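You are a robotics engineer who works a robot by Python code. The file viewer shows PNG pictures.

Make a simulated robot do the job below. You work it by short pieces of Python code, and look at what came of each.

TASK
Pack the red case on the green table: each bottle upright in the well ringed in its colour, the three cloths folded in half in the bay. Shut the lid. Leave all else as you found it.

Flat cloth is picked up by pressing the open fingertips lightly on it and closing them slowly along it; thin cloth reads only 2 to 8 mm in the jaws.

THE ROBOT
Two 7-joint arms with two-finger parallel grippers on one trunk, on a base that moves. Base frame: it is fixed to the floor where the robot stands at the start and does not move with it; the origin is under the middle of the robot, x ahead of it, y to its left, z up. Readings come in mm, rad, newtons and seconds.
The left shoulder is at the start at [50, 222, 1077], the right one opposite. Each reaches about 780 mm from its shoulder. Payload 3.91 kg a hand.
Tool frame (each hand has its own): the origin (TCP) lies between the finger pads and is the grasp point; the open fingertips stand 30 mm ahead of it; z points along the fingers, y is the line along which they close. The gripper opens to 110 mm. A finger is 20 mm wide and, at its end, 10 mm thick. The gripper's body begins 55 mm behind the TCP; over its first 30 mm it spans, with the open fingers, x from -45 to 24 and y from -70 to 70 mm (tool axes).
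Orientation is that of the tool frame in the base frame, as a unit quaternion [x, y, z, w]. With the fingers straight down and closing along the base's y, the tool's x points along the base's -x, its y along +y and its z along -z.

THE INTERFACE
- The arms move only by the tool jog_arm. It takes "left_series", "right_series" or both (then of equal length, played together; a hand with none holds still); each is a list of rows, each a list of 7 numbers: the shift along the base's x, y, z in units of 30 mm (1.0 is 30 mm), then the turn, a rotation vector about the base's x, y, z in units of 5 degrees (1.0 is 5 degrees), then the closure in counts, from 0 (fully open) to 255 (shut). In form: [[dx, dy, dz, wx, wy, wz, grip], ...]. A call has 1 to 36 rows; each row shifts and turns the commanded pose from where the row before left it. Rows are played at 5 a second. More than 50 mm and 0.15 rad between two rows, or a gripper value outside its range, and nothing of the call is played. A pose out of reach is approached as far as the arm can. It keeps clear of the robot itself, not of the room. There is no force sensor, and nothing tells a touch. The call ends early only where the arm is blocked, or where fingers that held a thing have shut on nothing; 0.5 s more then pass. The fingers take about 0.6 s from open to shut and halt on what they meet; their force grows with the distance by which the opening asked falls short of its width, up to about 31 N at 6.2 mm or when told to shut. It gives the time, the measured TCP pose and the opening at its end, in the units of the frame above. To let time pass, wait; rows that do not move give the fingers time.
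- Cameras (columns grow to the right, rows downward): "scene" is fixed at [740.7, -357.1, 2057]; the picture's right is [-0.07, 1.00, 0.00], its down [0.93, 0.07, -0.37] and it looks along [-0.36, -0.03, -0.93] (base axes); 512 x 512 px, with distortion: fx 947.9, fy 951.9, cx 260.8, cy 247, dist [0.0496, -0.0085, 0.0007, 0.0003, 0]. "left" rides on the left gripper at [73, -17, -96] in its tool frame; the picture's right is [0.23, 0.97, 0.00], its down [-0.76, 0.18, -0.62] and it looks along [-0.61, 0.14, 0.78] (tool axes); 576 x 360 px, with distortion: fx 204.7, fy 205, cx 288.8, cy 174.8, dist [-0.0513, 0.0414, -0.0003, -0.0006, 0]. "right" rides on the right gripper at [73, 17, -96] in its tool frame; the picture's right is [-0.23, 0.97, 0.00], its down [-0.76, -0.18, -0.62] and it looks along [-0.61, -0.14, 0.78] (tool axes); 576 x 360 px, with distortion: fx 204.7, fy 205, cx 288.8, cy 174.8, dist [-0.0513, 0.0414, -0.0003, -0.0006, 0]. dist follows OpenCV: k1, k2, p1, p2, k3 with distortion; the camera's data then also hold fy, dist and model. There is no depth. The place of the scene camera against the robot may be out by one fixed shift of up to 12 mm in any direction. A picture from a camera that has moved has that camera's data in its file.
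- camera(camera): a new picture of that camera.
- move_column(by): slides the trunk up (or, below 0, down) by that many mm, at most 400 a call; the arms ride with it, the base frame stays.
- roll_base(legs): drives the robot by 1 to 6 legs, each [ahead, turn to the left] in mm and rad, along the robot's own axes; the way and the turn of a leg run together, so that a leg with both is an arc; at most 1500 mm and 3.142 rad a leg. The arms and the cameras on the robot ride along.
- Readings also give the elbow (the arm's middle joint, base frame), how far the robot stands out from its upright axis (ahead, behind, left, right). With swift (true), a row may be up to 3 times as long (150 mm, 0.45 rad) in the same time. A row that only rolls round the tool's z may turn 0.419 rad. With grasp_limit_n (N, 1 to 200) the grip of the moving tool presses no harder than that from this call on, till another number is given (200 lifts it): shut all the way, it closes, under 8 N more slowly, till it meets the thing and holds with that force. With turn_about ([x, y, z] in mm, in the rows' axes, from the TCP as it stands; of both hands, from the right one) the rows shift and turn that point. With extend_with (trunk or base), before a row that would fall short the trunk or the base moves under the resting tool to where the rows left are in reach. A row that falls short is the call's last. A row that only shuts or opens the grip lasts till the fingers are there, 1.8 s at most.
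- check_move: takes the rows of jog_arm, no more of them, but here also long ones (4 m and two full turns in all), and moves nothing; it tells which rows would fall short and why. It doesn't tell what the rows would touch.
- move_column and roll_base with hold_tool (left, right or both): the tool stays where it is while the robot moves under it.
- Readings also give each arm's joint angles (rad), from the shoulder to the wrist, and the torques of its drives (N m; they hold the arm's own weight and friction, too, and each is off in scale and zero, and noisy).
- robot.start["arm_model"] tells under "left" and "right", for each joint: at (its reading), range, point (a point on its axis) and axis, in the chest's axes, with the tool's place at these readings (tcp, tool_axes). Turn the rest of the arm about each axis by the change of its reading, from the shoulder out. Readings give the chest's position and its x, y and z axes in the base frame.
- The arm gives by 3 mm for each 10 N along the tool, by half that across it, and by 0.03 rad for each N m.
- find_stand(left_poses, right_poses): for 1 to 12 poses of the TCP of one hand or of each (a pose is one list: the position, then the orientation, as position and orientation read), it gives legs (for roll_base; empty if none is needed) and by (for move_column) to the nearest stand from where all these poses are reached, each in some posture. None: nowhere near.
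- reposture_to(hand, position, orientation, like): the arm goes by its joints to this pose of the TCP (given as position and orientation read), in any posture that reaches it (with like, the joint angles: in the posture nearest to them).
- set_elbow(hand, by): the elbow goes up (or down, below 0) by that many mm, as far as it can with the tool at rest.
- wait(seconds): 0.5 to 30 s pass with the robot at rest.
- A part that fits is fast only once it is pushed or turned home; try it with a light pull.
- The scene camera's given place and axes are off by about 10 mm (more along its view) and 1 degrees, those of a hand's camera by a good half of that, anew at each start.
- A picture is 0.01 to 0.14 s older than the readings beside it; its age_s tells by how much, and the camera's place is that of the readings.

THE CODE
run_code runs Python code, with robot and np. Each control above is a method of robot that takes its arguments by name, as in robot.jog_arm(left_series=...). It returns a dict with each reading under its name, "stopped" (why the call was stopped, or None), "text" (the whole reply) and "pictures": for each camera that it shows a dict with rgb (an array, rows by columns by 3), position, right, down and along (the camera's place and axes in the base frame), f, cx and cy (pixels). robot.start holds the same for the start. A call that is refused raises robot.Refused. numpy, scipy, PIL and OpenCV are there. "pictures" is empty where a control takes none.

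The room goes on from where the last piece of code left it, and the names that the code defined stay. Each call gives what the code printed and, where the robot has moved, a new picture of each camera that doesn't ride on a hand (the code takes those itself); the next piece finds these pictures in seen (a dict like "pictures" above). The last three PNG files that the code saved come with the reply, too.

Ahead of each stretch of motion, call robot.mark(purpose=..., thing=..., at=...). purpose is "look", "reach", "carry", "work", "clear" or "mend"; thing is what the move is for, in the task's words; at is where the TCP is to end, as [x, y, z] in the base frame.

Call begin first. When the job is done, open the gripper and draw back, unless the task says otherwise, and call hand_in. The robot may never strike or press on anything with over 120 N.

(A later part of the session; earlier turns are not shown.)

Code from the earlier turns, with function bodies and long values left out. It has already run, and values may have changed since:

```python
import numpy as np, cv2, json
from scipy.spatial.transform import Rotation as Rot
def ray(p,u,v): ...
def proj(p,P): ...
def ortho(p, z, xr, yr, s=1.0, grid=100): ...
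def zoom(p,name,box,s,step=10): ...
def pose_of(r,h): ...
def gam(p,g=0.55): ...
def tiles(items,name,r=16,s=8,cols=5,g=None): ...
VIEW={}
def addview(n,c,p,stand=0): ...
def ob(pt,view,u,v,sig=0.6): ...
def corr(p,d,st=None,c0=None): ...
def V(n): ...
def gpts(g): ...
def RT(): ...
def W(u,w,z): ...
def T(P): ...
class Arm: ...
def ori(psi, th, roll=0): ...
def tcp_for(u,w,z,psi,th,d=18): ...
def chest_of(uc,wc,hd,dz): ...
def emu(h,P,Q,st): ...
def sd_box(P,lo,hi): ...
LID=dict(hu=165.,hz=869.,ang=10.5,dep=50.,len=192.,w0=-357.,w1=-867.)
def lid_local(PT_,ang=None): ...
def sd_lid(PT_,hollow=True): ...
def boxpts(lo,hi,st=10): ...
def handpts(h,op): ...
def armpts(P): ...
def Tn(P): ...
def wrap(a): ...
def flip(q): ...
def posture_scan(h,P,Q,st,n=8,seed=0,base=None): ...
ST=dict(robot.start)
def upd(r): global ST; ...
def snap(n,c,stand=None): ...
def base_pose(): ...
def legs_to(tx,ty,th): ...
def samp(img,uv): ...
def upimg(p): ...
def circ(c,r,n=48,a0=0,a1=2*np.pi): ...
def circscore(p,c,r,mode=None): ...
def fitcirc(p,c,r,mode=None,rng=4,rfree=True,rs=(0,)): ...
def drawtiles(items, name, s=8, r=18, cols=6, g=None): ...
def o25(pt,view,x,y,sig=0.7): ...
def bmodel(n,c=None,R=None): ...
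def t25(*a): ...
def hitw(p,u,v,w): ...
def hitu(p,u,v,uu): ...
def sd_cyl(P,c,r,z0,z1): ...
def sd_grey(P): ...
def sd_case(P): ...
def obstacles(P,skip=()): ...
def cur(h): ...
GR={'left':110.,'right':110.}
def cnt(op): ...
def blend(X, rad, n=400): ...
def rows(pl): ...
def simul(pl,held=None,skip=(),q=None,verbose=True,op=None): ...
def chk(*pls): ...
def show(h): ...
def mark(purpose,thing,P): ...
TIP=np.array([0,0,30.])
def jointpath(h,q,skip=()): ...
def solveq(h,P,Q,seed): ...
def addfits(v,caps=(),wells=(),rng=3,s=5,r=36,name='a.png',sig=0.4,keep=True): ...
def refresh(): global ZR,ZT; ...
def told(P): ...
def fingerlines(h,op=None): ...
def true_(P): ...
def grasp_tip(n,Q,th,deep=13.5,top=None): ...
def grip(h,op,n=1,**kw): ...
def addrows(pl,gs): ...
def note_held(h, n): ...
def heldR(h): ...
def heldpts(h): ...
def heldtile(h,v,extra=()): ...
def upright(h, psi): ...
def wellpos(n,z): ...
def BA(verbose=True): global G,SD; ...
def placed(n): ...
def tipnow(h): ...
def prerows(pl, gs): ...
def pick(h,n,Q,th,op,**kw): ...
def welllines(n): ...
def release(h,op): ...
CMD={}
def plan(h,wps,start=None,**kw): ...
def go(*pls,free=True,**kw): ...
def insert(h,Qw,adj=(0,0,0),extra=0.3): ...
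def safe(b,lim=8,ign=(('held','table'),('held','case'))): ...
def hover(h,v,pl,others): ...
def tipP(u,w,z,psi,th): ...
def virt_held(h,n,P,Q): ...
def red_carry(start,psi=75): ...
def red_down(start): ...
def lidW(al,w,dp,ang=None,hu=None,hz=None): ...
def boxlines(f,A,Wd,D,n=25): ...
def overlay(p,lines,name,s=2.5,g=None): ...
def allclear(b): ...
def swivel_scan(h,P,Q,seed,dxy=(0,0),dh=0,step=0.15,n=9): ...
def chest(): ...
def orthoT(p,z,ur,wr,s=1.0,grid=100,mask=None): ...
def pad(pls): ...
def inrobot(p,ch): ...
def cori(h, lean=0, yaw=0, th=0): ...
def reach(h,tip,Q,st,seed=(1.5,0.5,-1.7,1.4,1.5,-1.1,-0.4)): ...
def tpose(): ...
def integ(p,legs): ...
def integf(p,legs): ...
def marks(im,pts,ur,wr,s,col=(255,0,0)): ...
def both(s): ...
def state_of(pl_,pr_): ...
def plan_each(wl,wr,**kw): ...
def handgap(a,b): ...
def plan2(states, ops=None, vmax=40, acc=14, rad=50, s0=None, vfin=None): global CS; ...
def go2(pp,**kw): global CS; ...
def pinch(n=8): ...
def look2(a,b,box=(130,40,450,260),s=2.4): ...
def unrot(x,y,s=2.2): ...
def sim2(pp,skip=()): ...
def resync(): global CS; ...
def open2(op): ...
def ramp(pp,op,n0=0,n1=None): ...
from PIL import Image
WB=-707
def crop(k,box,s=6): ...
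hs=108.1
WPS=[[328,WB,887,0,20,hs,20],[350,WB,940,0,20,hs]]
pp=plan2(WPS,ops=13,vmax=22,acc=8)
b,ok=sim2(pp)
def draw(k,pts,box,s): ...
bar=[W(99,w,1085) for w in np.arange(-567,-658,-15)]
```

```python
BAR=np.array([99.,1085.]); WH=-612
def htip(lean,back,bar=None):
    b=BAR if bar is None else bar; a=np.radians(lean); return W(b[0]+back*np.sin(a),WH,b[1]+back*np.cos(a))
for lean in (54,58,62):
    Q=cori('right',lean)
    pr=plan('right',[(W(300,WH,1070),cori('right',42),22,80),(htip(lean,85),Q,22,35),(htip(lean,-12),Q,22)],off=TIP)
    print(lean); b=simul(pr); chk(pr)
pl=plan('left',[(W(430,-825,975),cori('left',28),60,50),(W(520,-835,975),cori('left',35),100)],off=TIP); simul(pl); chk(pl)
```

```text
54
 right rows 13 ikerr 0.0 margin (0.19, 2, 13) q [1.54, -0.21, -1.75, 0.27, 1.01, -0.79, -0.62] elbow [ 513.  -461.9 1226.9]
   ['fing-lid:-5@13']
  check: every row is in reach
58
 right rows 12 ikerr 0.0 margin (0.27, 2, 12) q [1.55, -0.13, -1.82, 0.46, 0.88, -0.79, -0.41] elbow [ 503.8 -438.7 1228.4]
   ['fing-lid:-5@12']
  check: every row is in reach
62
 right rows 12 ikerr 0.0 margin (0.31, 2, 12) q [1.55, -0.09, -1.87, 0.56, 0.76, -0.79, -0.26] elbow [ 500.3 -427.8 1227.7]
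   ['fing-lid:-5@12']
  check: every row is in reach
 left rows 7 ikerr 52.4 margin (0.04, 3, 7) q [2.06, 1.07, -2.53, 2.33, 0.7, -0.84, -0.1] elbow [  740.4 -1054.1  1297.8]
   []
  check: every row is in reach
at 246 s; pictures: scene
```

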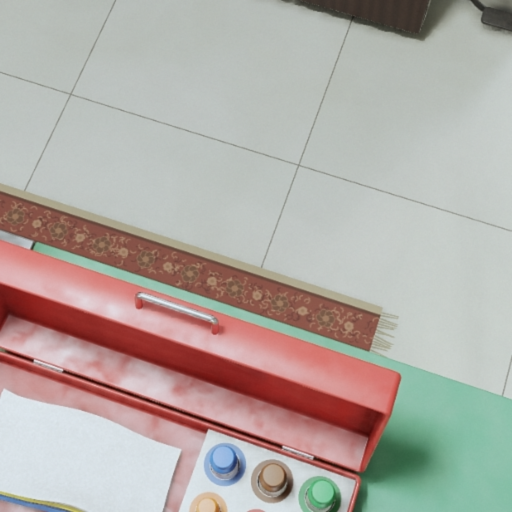

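```python
HG=np.array([166.,868.])
def barat(th,b0=None,th0=100.6):
    d=(BAR if b0 is None else b0)-HG; a=np.radians(th-th0); return HG+np.array([d[0]*np.cos(a)-d[1]*np.sin(a),d[0]*np.sin(a)+d[1]*np.cos(a)])
lean=60; Q=cori('right',lean)
pr=plan('right',[(W(300,WH,1070),cori('right',42),22,80),(htip(lean,85),Q,22,35),(htip(lean,-12),Q,22)],off=TIP); simul(pr)
for l_end in (50,60,68):
    ths=np.linspace(100.6,0,21); ls=np.linspace(lean,l_end,21)
    wps=[(htip(l,-12,barat(t)),cori('right',l),8,8) for t,l in zip(ths[1:],ls[1:])]
    pc=plan('right',wps,start=(pr['P'][-1],pr['Q'][-1],8),off=TIP,vmax=24,acc=6)
    print(l_end); simul(pc,q=pr['q'],skip=('lid',))
for tip,l in(((480,-835,960),15),((490,-845,930),20),((500,-850,900),20)):
    pl=plan('left',[(W(420,-825,960),cori('left',l),60,50),(W(*tip),cori('left',l),100)],off=TIP); simul(pl); print('gap',handgap(*pad([dict(pl,P=pl['P'][-1:],Q=pl['Q'][-1:],g=pl['g'][-1:]),dict(pc)])))
```

```text
 right rows 12 ikerr 0.0 margin (0.29, 2, 12) q [1.55, -0.11, -1.84, 0.51, 0.82, -0.79, -0.33] elbow [ 501.7 -432.5 1228.2]
   ['fing-lid:-5@12']
50
 right rows 21 ikerr 0.0 margin (0.29, 2, 0) q [1.28, 0.15, -2.0, 1.7, 0.36, -1.5, 0.47] elbow [ 502.  -354.5 1148.6]
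   ['fing-case:26@21']
60
 right rows 21 ikerr 0.0 margin (0.29, 2, 0) q [1.24, 0.11, -2.07, 1.67, 0.18, -1.59, 0.56] elbow [ 507.8 -365.6 1134.2]
   ['fing-case:25@21']
68
 right rows 21 ikerr 0.0 margin (0.29, 2, 0) q [1.19, 0.07, -2.13, 1.63, 0.04, -1.67, 0.61] elbow [ 514.3 -374.8 1120.8]
   ['fing-case:23@21']
 left rows 6 ikerr 0.0 margin (0.39, 4, 6) q [1.7, 1.03, -1.97, 2.12, 1.24, -1.14, -0.54] elbow [  713.7 -1048.   1254.7]
   []
gap 131.52862762486347
 left rows 7 ikerr 0.0 margin (0.33, 4, 7) q [1.61, 1.1, -2.02, 2.18, 1.01, -1.05, -0.46] elbow [  732.8 -1057.   1238.5]
   []
gap 141.72493609081616
 left rows 8 ikerr 0.0 margin (0.35, 4, 8) q [1.53, 1.11, -2.05, 2.16, 0.91, -1.0, -0.42] elbow [  736.1 -1058.   1226. ]
   []
gap 146.51671603256617
at 246 s; pictures: none, as the robot has not moved
```

```python
lean=60; Q=cori('right',lean)
pl,pr=plan_each([(W(420,-825,955),cori('left',20),60,50),(W(490,-840,935),cori('left',20),100)],[(W(300,WH,1070),cori('right',42),22,80),(htip(lean,85),Q,22,35),(htip(lean,32),Q,22)])
simul(pl); simul(pr); print(handgap(pl,pr)); t=chk(pl,pr)
if 'every row' in t:
    mark('reach','lid',pr['P'][-1]); go(pl,pr); look2('L44','R37')
```

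```text
left rows 11 ikerr 0.0 margin (0.32, 4, 11) q [1.6, 1.1, -1.98, 2.19, 1.02, -1.08, -0.45] elbow [  731.4 -1056.4  1236.4]
   []
 right rows 11 ikerr 0.0 margin (0.45, 2, 11) q [1.65, 0.05, -1.87, 0.93, 0.76, -0.97, -0.14] elbow [ 491.2 -386.7 1259. ]
   ['fing-lid:24@11']
122.28742515666761
  check: every row is in reach
 left t=248.3 tcp [ 500.4 -839.9  963.5] w 98.4 q [1.691, 1.082, -2.084, 2.192, 1.04, -1.033, -0.431] elbow [  727.5 -1054.4  1248. ] chestz 1239.2
   off by [0.2 0.1 0.3] [ 0.3 -0.2  0. ]
 right t=248.3 tcp [ 152.7 -611.3 1115.8] w 22.4 q [1.677, 0.045, -1.916, 0.934, 0.789, -0.955, -0.119] elbow [ 491.3 -387.  1264. ] chestz 1239.2
   off by [ 0.   0.7 -0.2] [-0.   0.1  0.2]
at 248 s; pictures: scene, a.png, b.png
```

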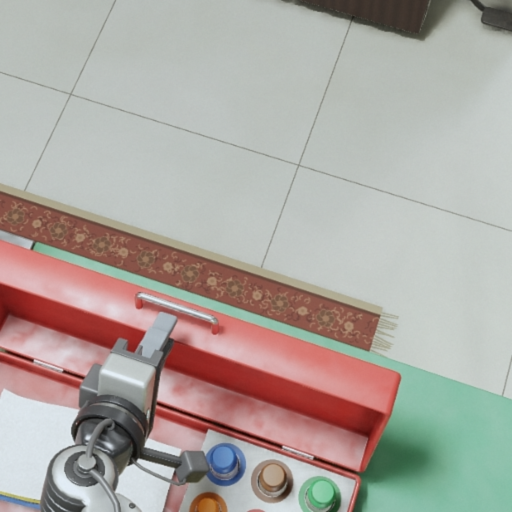

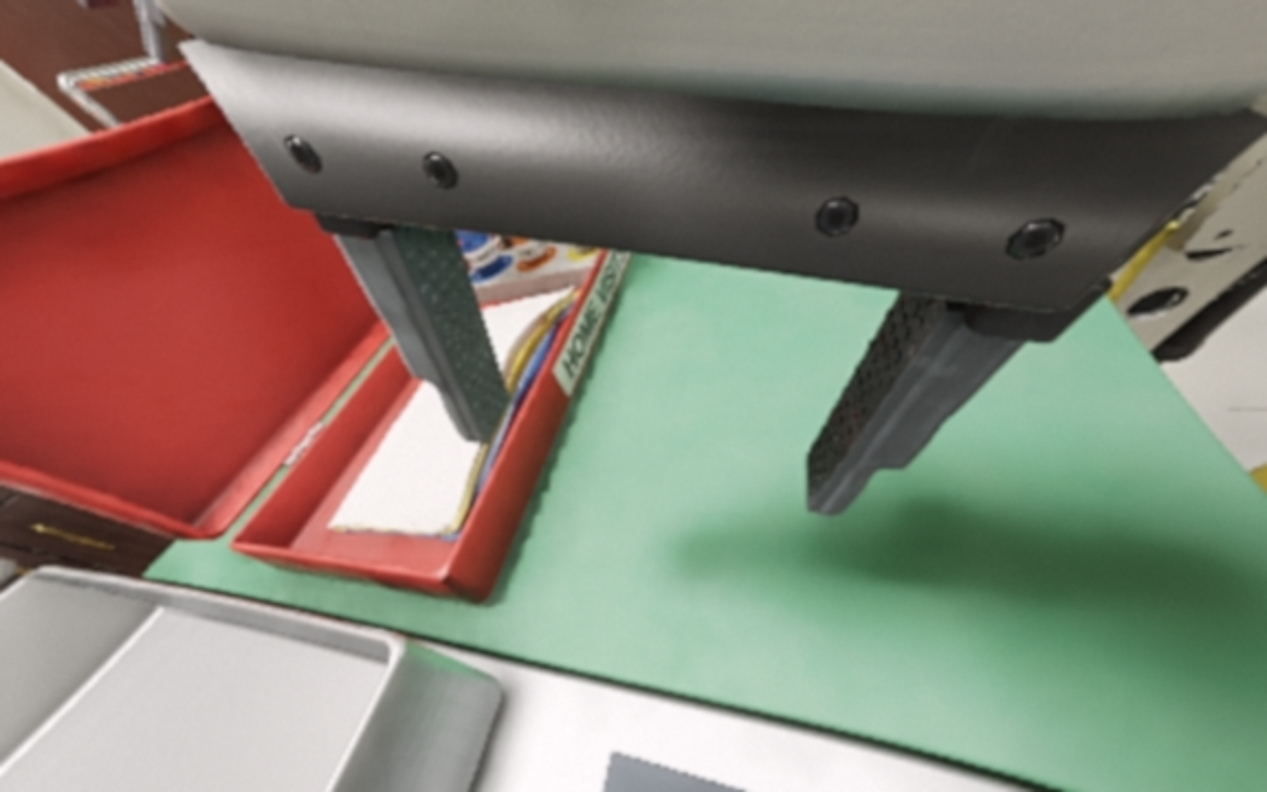

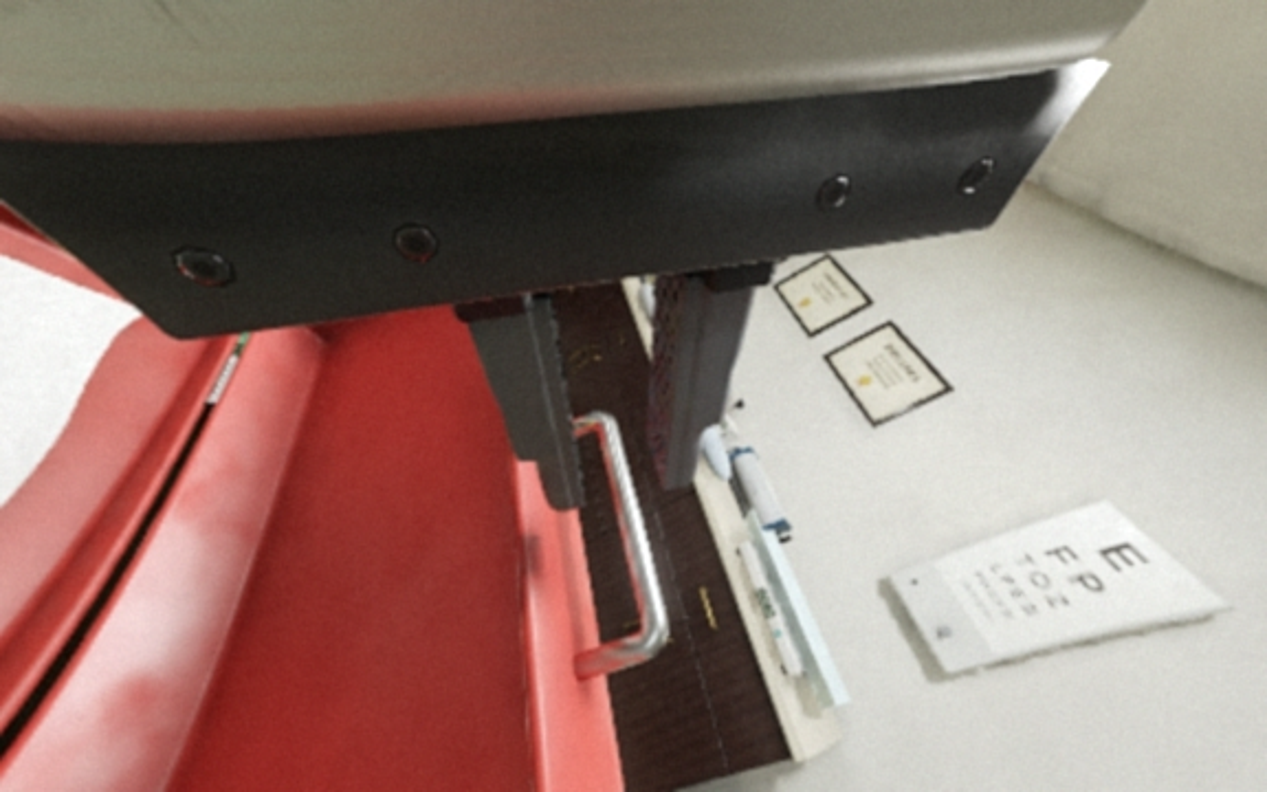

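```python
snap('S44','scene')
def cropr(k,box,s,pts=()):
    p=V(k); im=np.ascontiguousarray(np.rot90(p['rgb'],2)); H,Wd=im.shape[:2]
    im=zoom(im,None,box,s)
    for P in pts:
        q=proj(p,np.array(P)[None])[0]; q=np.array([Wd-1-q[0],H-1-q[1]]); cv2.circle(im,(int((q[0]-box[0])*s),int((q[1]-box[1])*s)),2,(0,255,0),-1)
    return im
bar=[W(99,w,1085) for w in np.arange(-567,-658,-15)]
edge=[lidW(al,w,dp) for al in (199,) for dp in (0,50) for w in np.arange(-560,-700,-20)]
a=cropr('R37',(220,170,330,320),6,bar+edge); b=cropr('L44',(10,0,120,150),6,bar+edge); c=cropr('L44',(190,110,300,260),6)
Image.fromarray(np.hstack([a,b,c])).save('a.png')
```

```text
at 248 s; pictures: a.png
```

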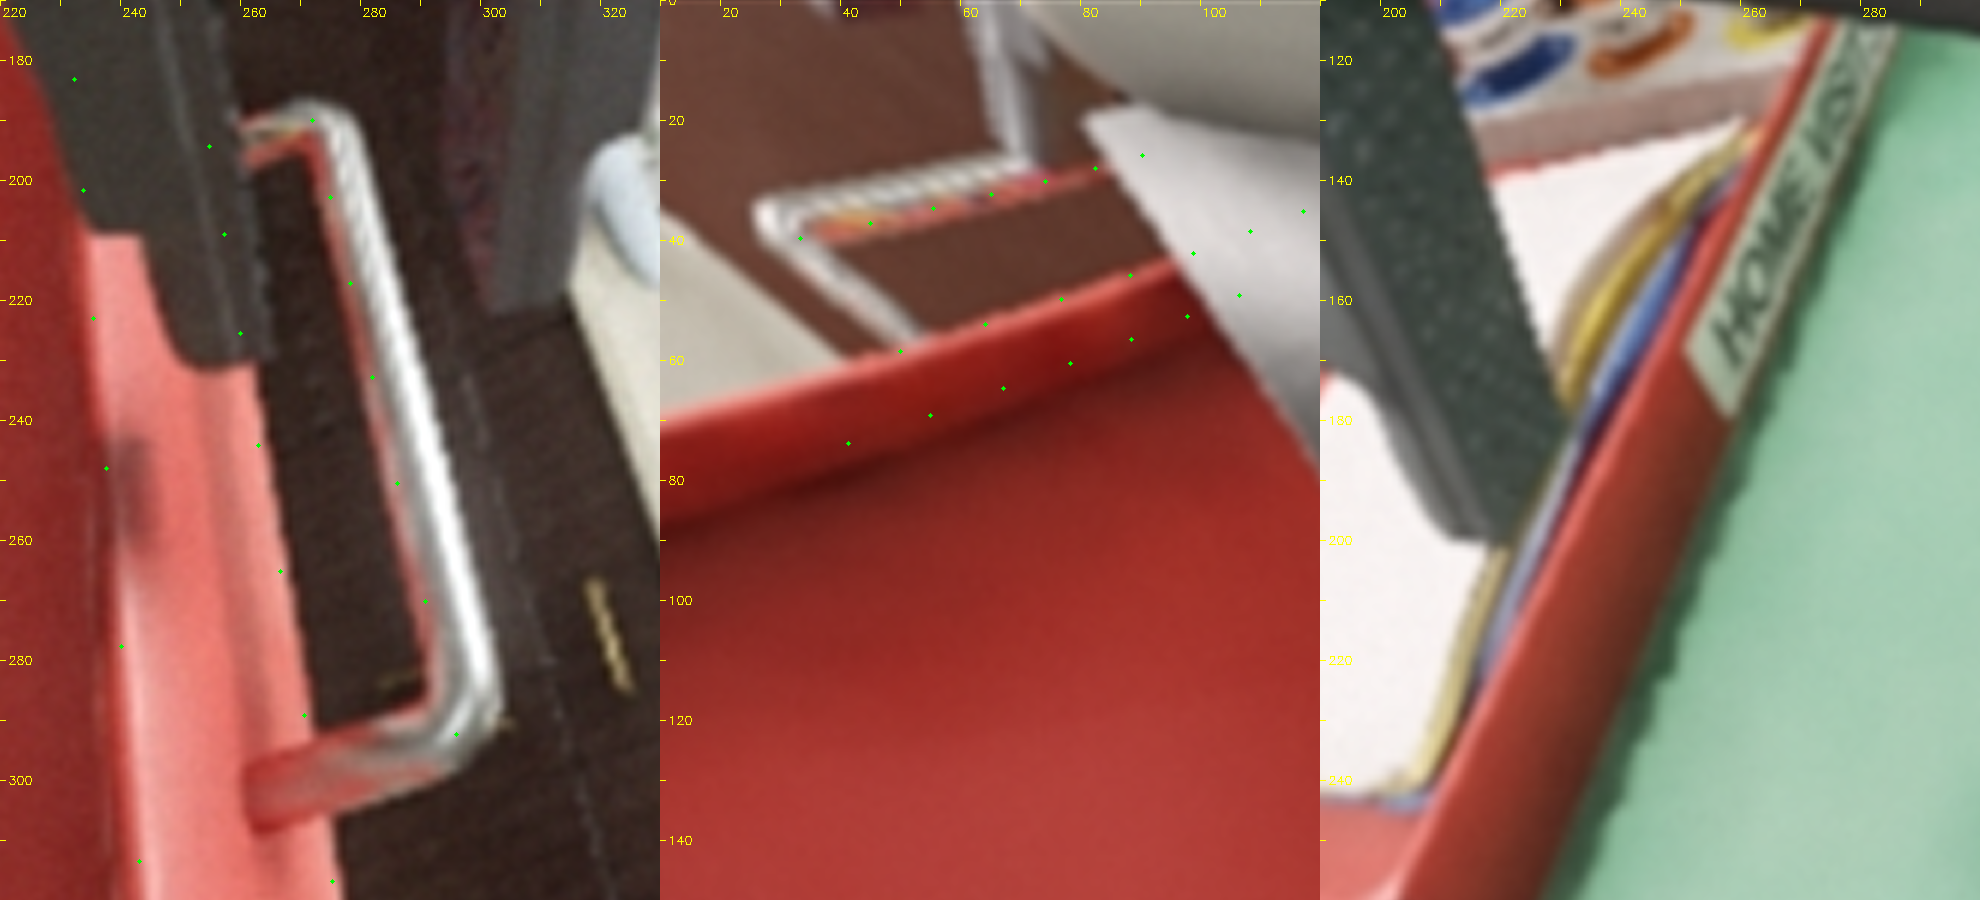

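```python
def rp(x,y): return 575-x,359-y
obs=[('R37',rp(277,200)),('R37',rp(287.3,240)),('R37',rp(296.3,275)),('L44',rp(50,34)),('L44',rp(40,36.2)),('S43',(175,306.0)),('S43',(150,297.5))]
A=[];bb=[]
for k,q in obs:
    p=V(k); o=T(p['position'])[[0,2]]; d=RT().inv().apply(ray(p,*q))[[0,2]]; d/=np.linalg.norm(d); n=np.array([-d[1],d[0]]); A.append(n); bb.append(n@o)
A=np.array(A); bb=np.array(bb); wt=np.array([3,3,3,1,1,1.5,1.5])
sol=np.linalg.lstsq(A*wt[:,None],bb*wt,rcond=None)[0]; print(sol,A@sol-bb)
print('bar ends',hitu(V('R37'),*rp(297.5,291),sol[0]),hitu(V('R37'),*rp(274.5,191),sol[0]))
print('post foot',hitw(V('R37'),*rp(262.5,302.5),-568))
for u in (305,312,320): print('white bulge',u,[hitu(V('L44'),*rp(*q),u) for q in [(229.5,165),(236,152),(246,140.5)]])
d=sol-HG; print('radius',np.hypot(*d),'closed at',barat(0,sol))
tp=T(tipnow('right')); print(tp)
# fingertips as the right camera sees them
p=V('R37'); P,Qn=cur('right')
for sg in(1,-1):
    q=proj(p,(P+Qn.apply([10,sg*ST['right_gripper_width']/2,30]))[None])[0]; print(rp(*q))
```

```text
[  98.5 1087.6] [-0.3  0.1  0.4 -0.7 -0.8 -0.3 -0.1]
bar ends [  98.5 -567.7 1086. ] [  98.5 -655.  1087. ]
post foot [ 101.9 -568.  1059.2]
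white bulge 305 [array([ 305. , -691. ,  846.9]), array([ 305. , -657.8,  848.7]), array([ 305. , -613.8,  841. ])]
white bulge 312 [array([ 312. , -697.6,  852.7]), array([ 312. , -665.4,  854.4]), array([ 312. , -622.7,  847. ])]
white bulge 320 [array([ 320. , -705.2,  859.4]), array([ 320. , -674.1,  861. ]), array([ 320. , -632.8,  853.8])]
radius 229.75373699382175 closed at [394.3 893.9]
[ 126.7 -611.4 1100.8]
(np.float64(267.53877421296045), np.float64(228.8249998368481))
(np.float64(300.92031237856025), np.float64(221.9220125716286))
at 248 s; pictures: none, as the robot has not moved
```

```python
BAR=sol.copy()
pr=plan('right',[(htip(lean,20),Q,22,8),(htip(lean,-14),Q,22)],off=TIP,vmax=16,acc=7)
simul(pr); t=chk(pr)
if 'every row' in t:
    mark('reach','lid',pr['P'][-1]); go(pr)
    grip('right',0.,grasp_limit_n=15)
    look2('L45','R38'); print(T(tipnow('right')))
```

```text
right rows 5 ikerr 0.0 margin (0.28, 2, 5) q [1.55, -0.12, -1.84, 0.48, 0.84, -0.78, -0.36] elbow [ 502.8 -436.1 1227.2]
   ['fing-lid:-5@5']
  check: every row is in reach
 right t=249.6 tcp [ 113.1 -612.  1095. ] w 22.4 q [1.559, -0.117, -1.88, 0.501, 0.862, -0.777, -0.339] elbow [ 501.9 -433.9 1230. ] chestz 1239.2
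   off by [ 0.7  0.  -0.6] [0.  0.  0.2]
 right t=250.8 tcp [ 112.5 -612.5 1096.1] w 8.0 q [1.555, -0.129, -1.874, 0.475, 0.867, -0.777, -0.346] elbow [ 503.  -437.7 1229. ] chestz 1239.2
[  86.5 -612.4 1081.1]
at 251 s; pictures: scene, a.png, b.png
```

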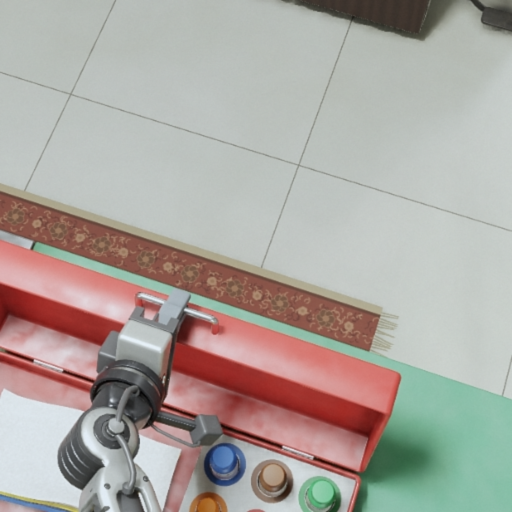

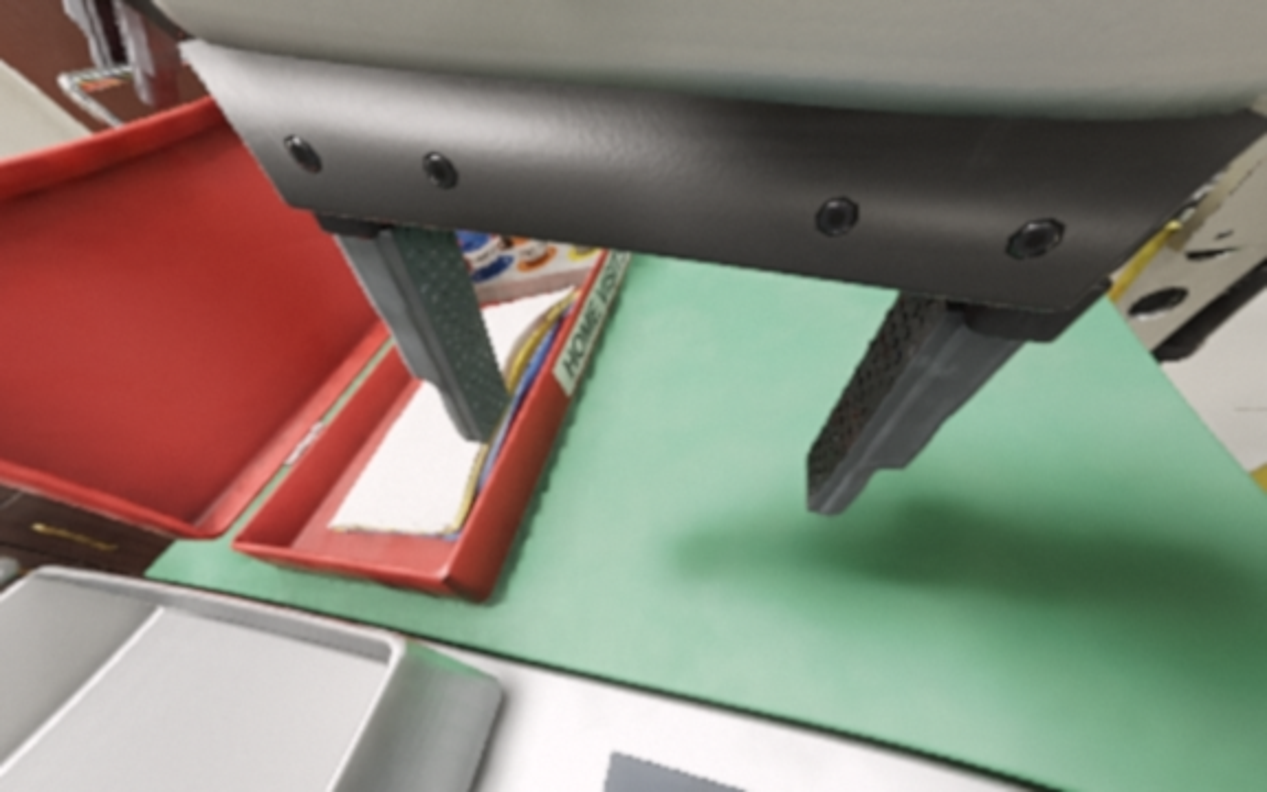

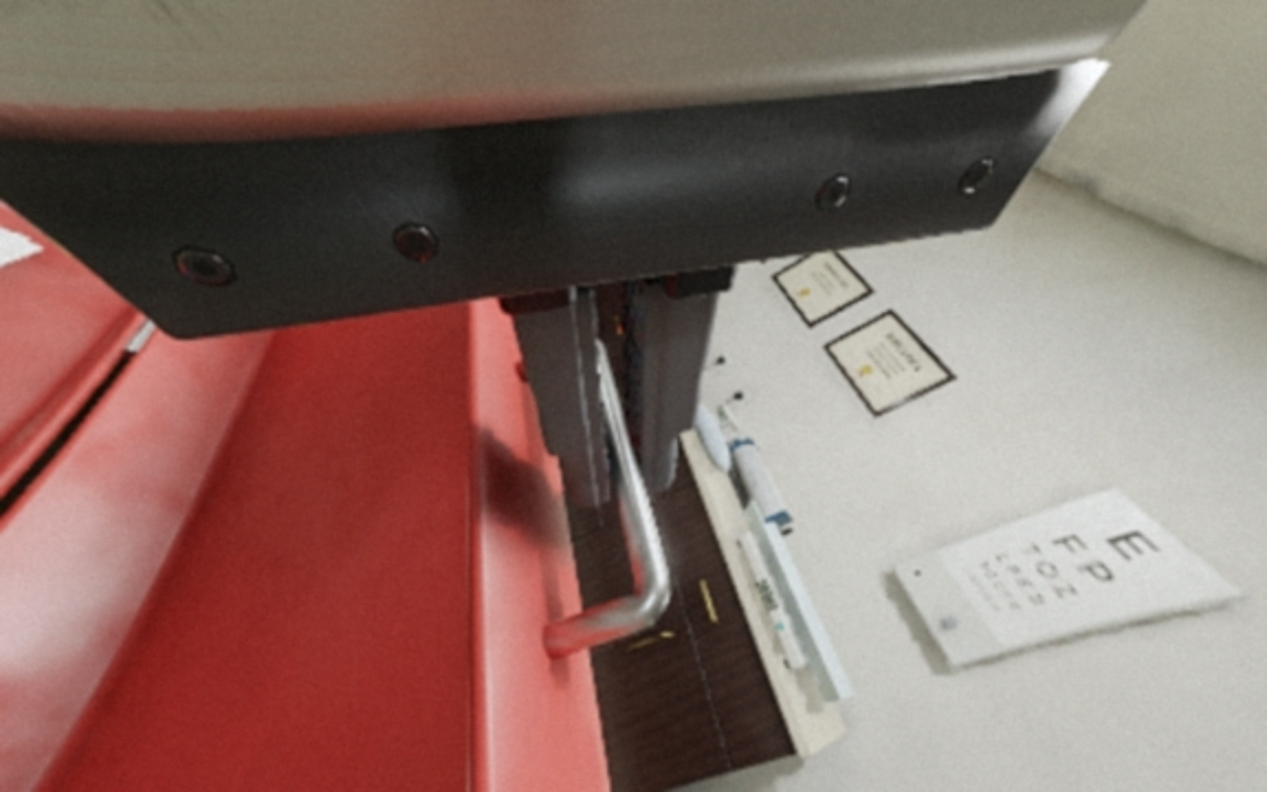

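```python
OFFB=np.array([0,0,16.])
def arcw(t0,t1,n=18):
    out=[]
    for t in np.linspace(t0,t1,n+1)[1:]:
        b=barat(t); out.append((W(b[0],WH,b[1]),cori('right',66-6*t/100.6),0,10))
    return out
print(T(CMD['right'][0]+CMD['right'][1].apply(OFFB)))
pc=plan('right',arcw(100.6,9,24),off=OFFB,vmax=20,acc=4)
simul(pc,skip=('lid',),op=8); t=chk(pc)
rr=[np.hypot(*(T(P+Qq.apply(OFFB))[[0,2]]-HG)) for P,Qq in zip(pc['P'],pc['Q'])]; print(np.round(rr,1))
if 'every row' in t:
    mark('work','lid',pc['P'][-1]); go(pc,free=False)
    look2('L46','R39')
```

```text
[  98.8 -612.  1087.4]
 right rows 24 ikerr 0.0 margin (0.28, 2, 0) q [1.3, 0.1, -2.08, 1.73, 0.15, -1.67, 0.57] elbow [ 502.3 -366.9 1149.2]
   []
  check: every row is in reach
[229.5 229.4 229.5 229.6 229.6 229.6 229.6 229.6 229.6 229.6 229.6 229.6
 229.6 229.6 229.6 229.6 229.6 229.6 229.6 229.6 229.6 229.6 229.6 229.7
 229.8]
 right t=256.0 tcp [ 402.5 -613.   936.3] w 8.0 q [1.417, 0.024, -2.211, 1.733, 0.286, -1.641, 0.712] elbow [ 496.2 -389.8 1183. ] chestz 1239.9
   off by [ 0.5 -1.   0.3] [-0.2 -0.3  0.1]
at 256 s; pictures: scene, a.png, b.png
```

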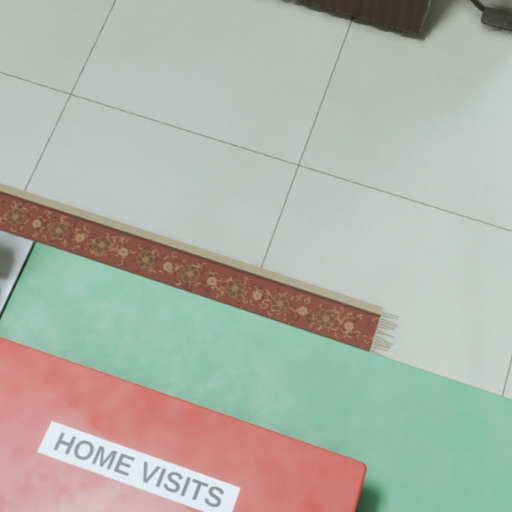

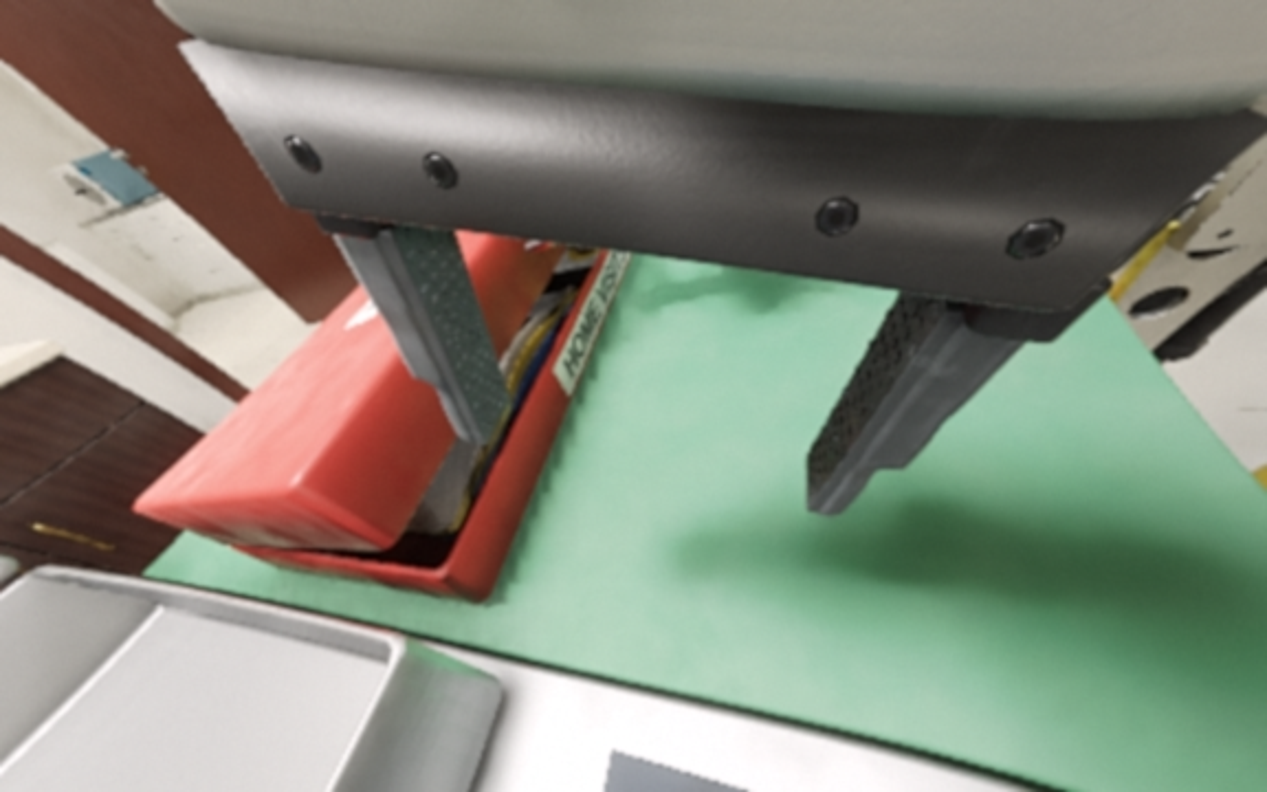

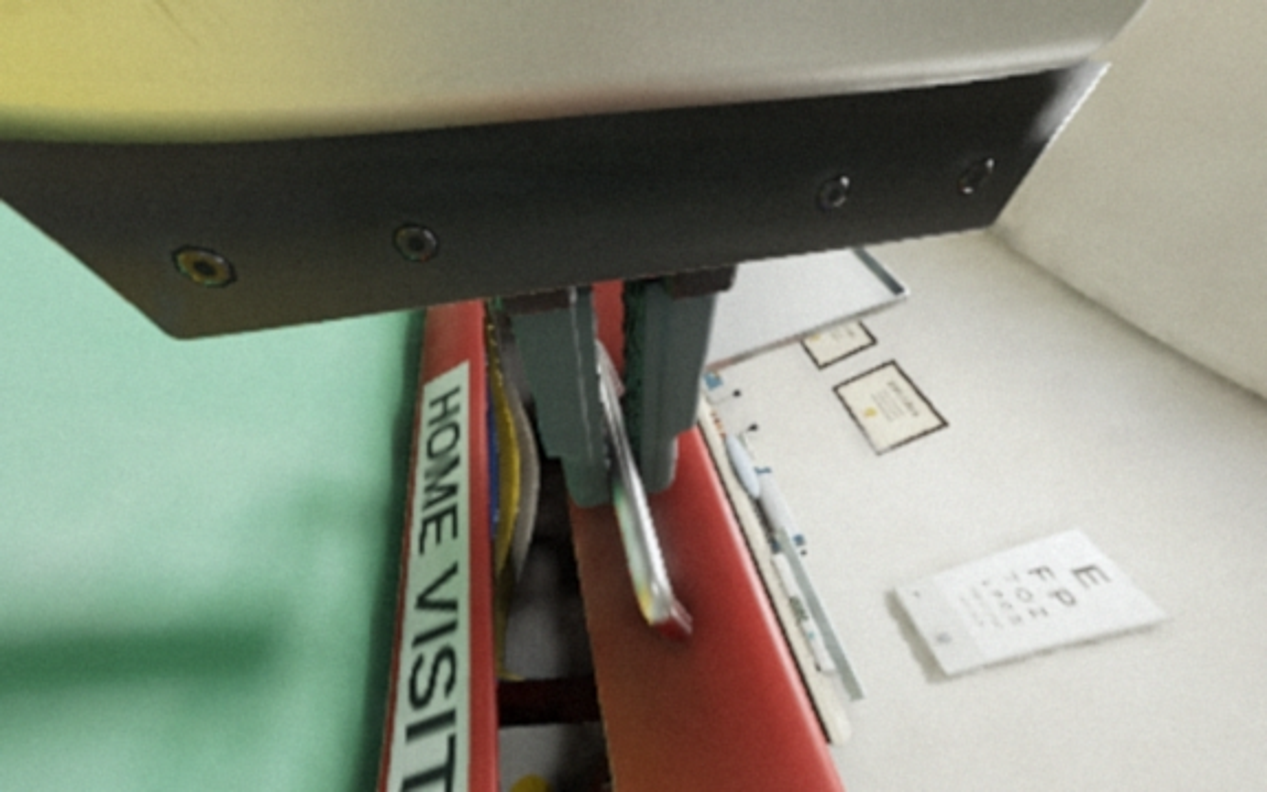

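```python
pc=plan('right',arcw(9,-0.5,6),off=OFFB,vmax=9,acc=3,vfin=(8,4))
simul(pc,skip=('lid',),op=8); t=chk(pc)
if 'every row' in t:
    mark('work','lid',pc['P'][-1]); go(pc,free=False)
    look2('L47','R40')
```

```text
right rows 8 ikerr 0.0 margin (0.35, 3, 7) q [1.28, 0.02, -2.21, 1.64, 0.17, -1.64, 0.7] elbow [ 507.1 -389.3 1143.1]
   ['fing-case:23@8']
  check: every row is in reach
 right t=257.8 tcp [ 409.7 -612.8  899.4] w 8.0 q [1.337, -0.019, -2.278, 1.646, 0.234, -1.627, 0.77] elbow [ 504.4 -401.1 1158. ] chestz 1239.0
   off by [ 0.6 -0.8  1. ] [-0.2  0.   0.2]
at 258 s; pictures: scene, a.png, b.png
```

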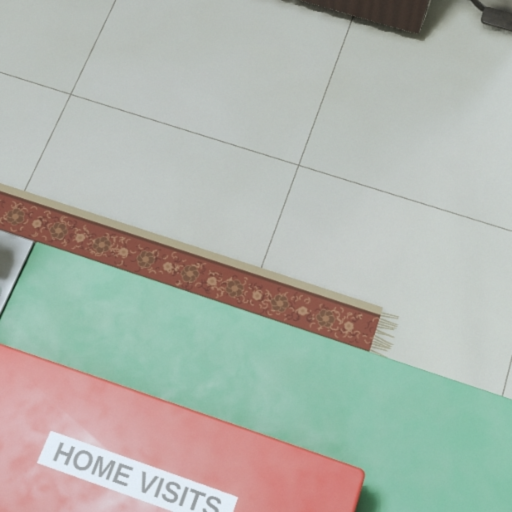

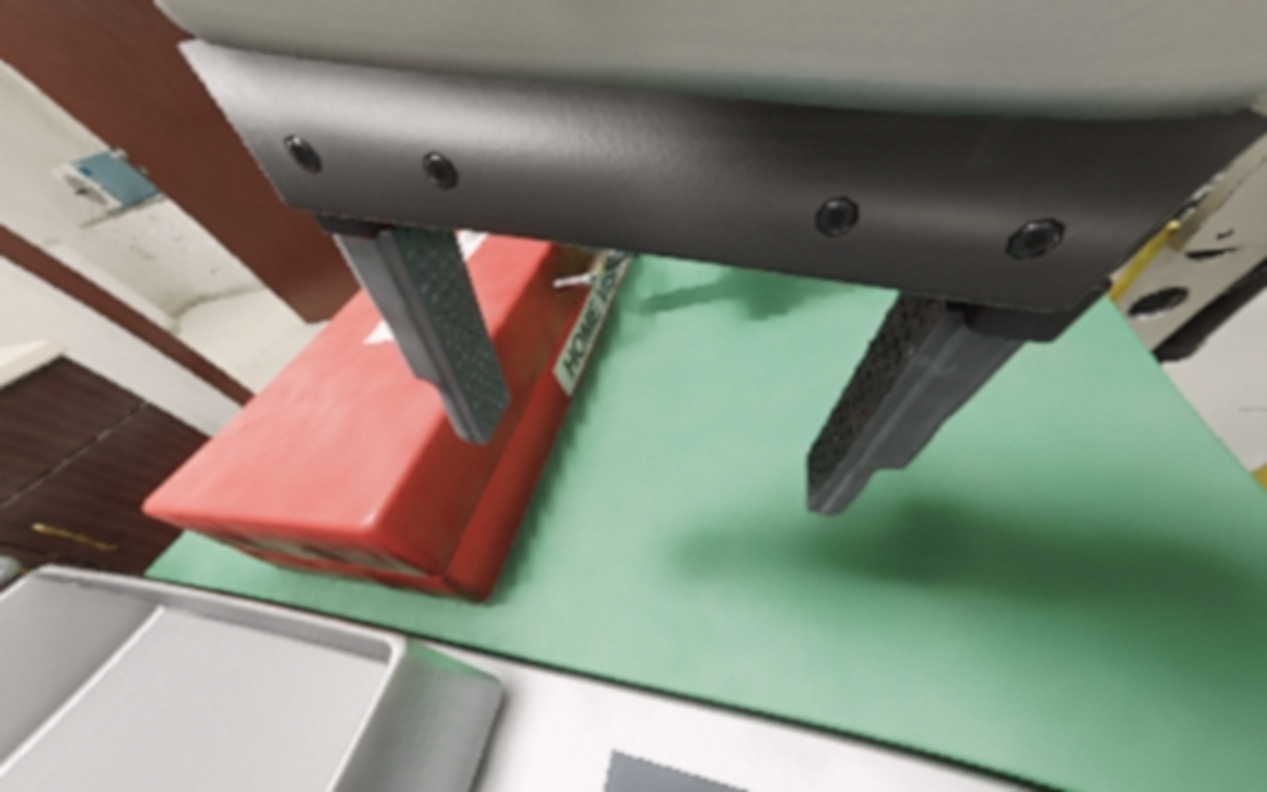

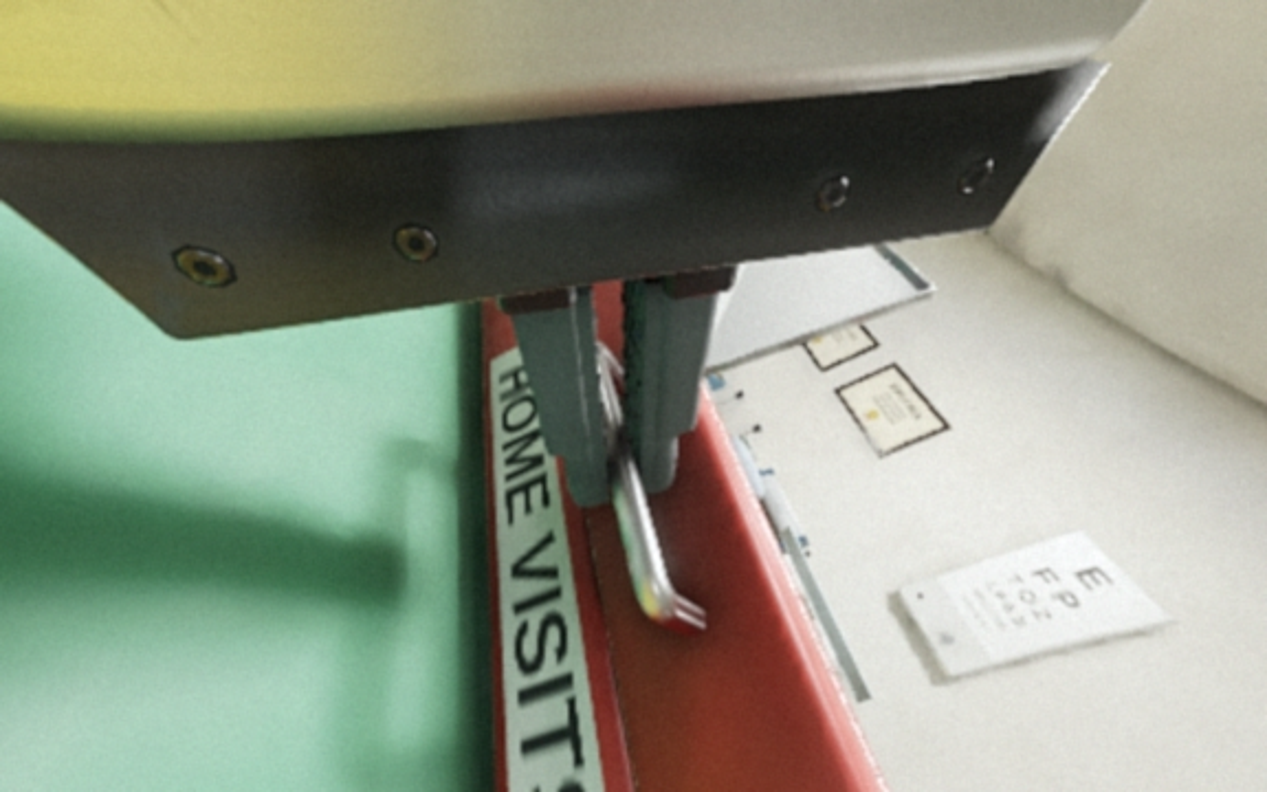

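```python
a=cropr('R40',(210,200,370,360),5); b=cropr('L47',(110,170,270,330),5)
Image.fromarray(np.hstack([a,b])).save('a.png')
LID['ang']=-90
bc=barat(0); GR['right']=24
pr=plan('right',[(htip(66,45,bc),cori('right',66),24,25),(W(475,-590,945),cori('right',48),70,40),(W(510,-560,975),cori('right',30),100)],off=TIP,vmax=34,acc=10)
GR['right']=0.
simul(pr); chk(pr); print(np.round(pr['g']))
print(handgap(*pad([dict(h='left',P=CMD['left'][0][None],Q=Rot.concatenate([CMD['left'][1]]),g=np.array([100.])),dict(pr)])))
```

```text
right rows 10 ikerr 0.0 margin (0.18, 6, 4) q [1.47, 0.33, -1.78, 2.27, 0.89, -1.72, 0.53] elbow [ 491.5 -304.4 1204.8]
   ['fing-lid:-4@0', 'fing-case:23@0']
  check: every row is in reach
[ 24.  24.  24.  26.  36.  51.  67.  82.  92.  98. 100.]
140.43449723196824
at 258 s; pictures: scene, a.png
```

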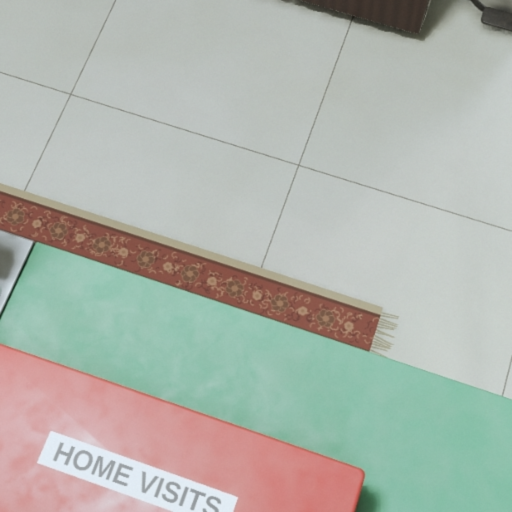

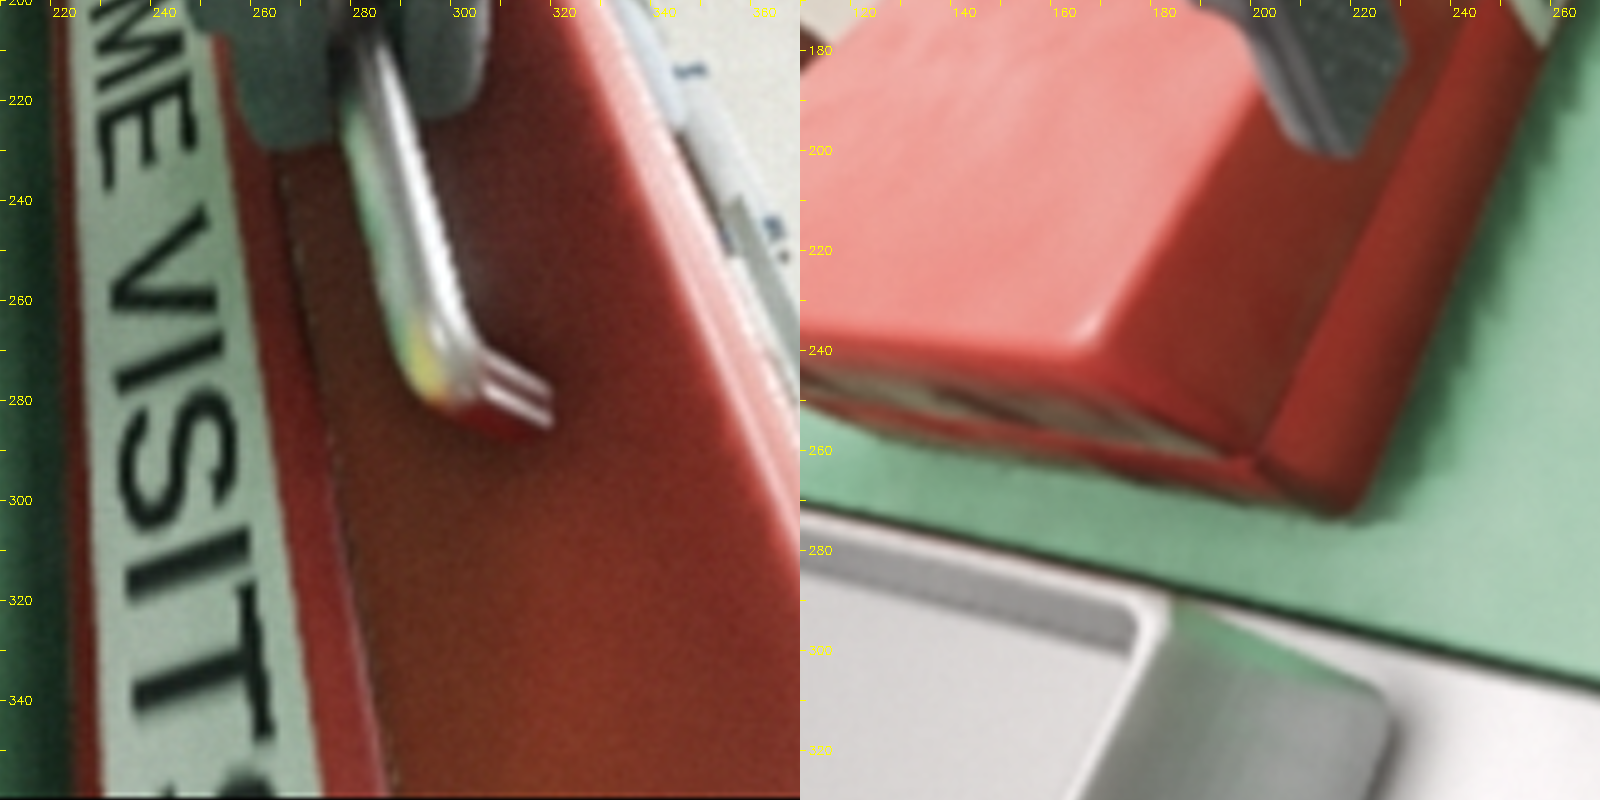

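```python
fin=W(505,-565,965)
mark('clear','lid',fin-cori('right',30).apply(TIP))
grip('right',24.,grasp_limit_n=200)
pr=plan('right',[(htip(66,30,bc),cori('right',64),24,20),(W(465,-595,935),cori('right',46),66,40),(fin,cori('right',30),100)],off=TIP,vmax=34,acc=10)
simul(pr); t=chk(pr)
if 'every row' in t:
    go(pr); look2('L48','R41'); show('left')
```

```text
right t=258.5 tcp [ 409.1 -612.2  898.6] w 24.0 q [1.333, -0.021, -2.274, 1.639, 0.237, -1.63, 0.77] elbow [ 505.4 -400.8 1157. ] chestz 1238.9
 right rows 10 ikerr 0.0 margin (0.25, 6, 4) q [1.47, 0.31, -1.81, 2.23, 0.87, -1.68, 0.53] elbow [ 490.8 -309.  1204.1]
   ['fing-lid:-4@0', 'fing-case:23@0']
  check: every row is in reach
 right t=261.2 tcp [ 519.7 -565.4  991.2] w 100.4 q [1.506, 0.298, -1.847, 2.229, 0.888, -1.653, 0.559] elbow [ 489.5 -311.9 1215. ] chestz 1239.7
   off by [-0.3 -0.4  0.2] [-0.2  0.  -0.2]
 left t=261.2 tcp [ 500.1 -840.   963.4] w 98.4 q [1.689, 1.082, -2.084, 2.189, 1.038, -1.033, -0.429] elbow [  727.5 -1054.4  1248. ] chestz 1239.7
at 261 s; pictures: scene, a.png, b.png
```

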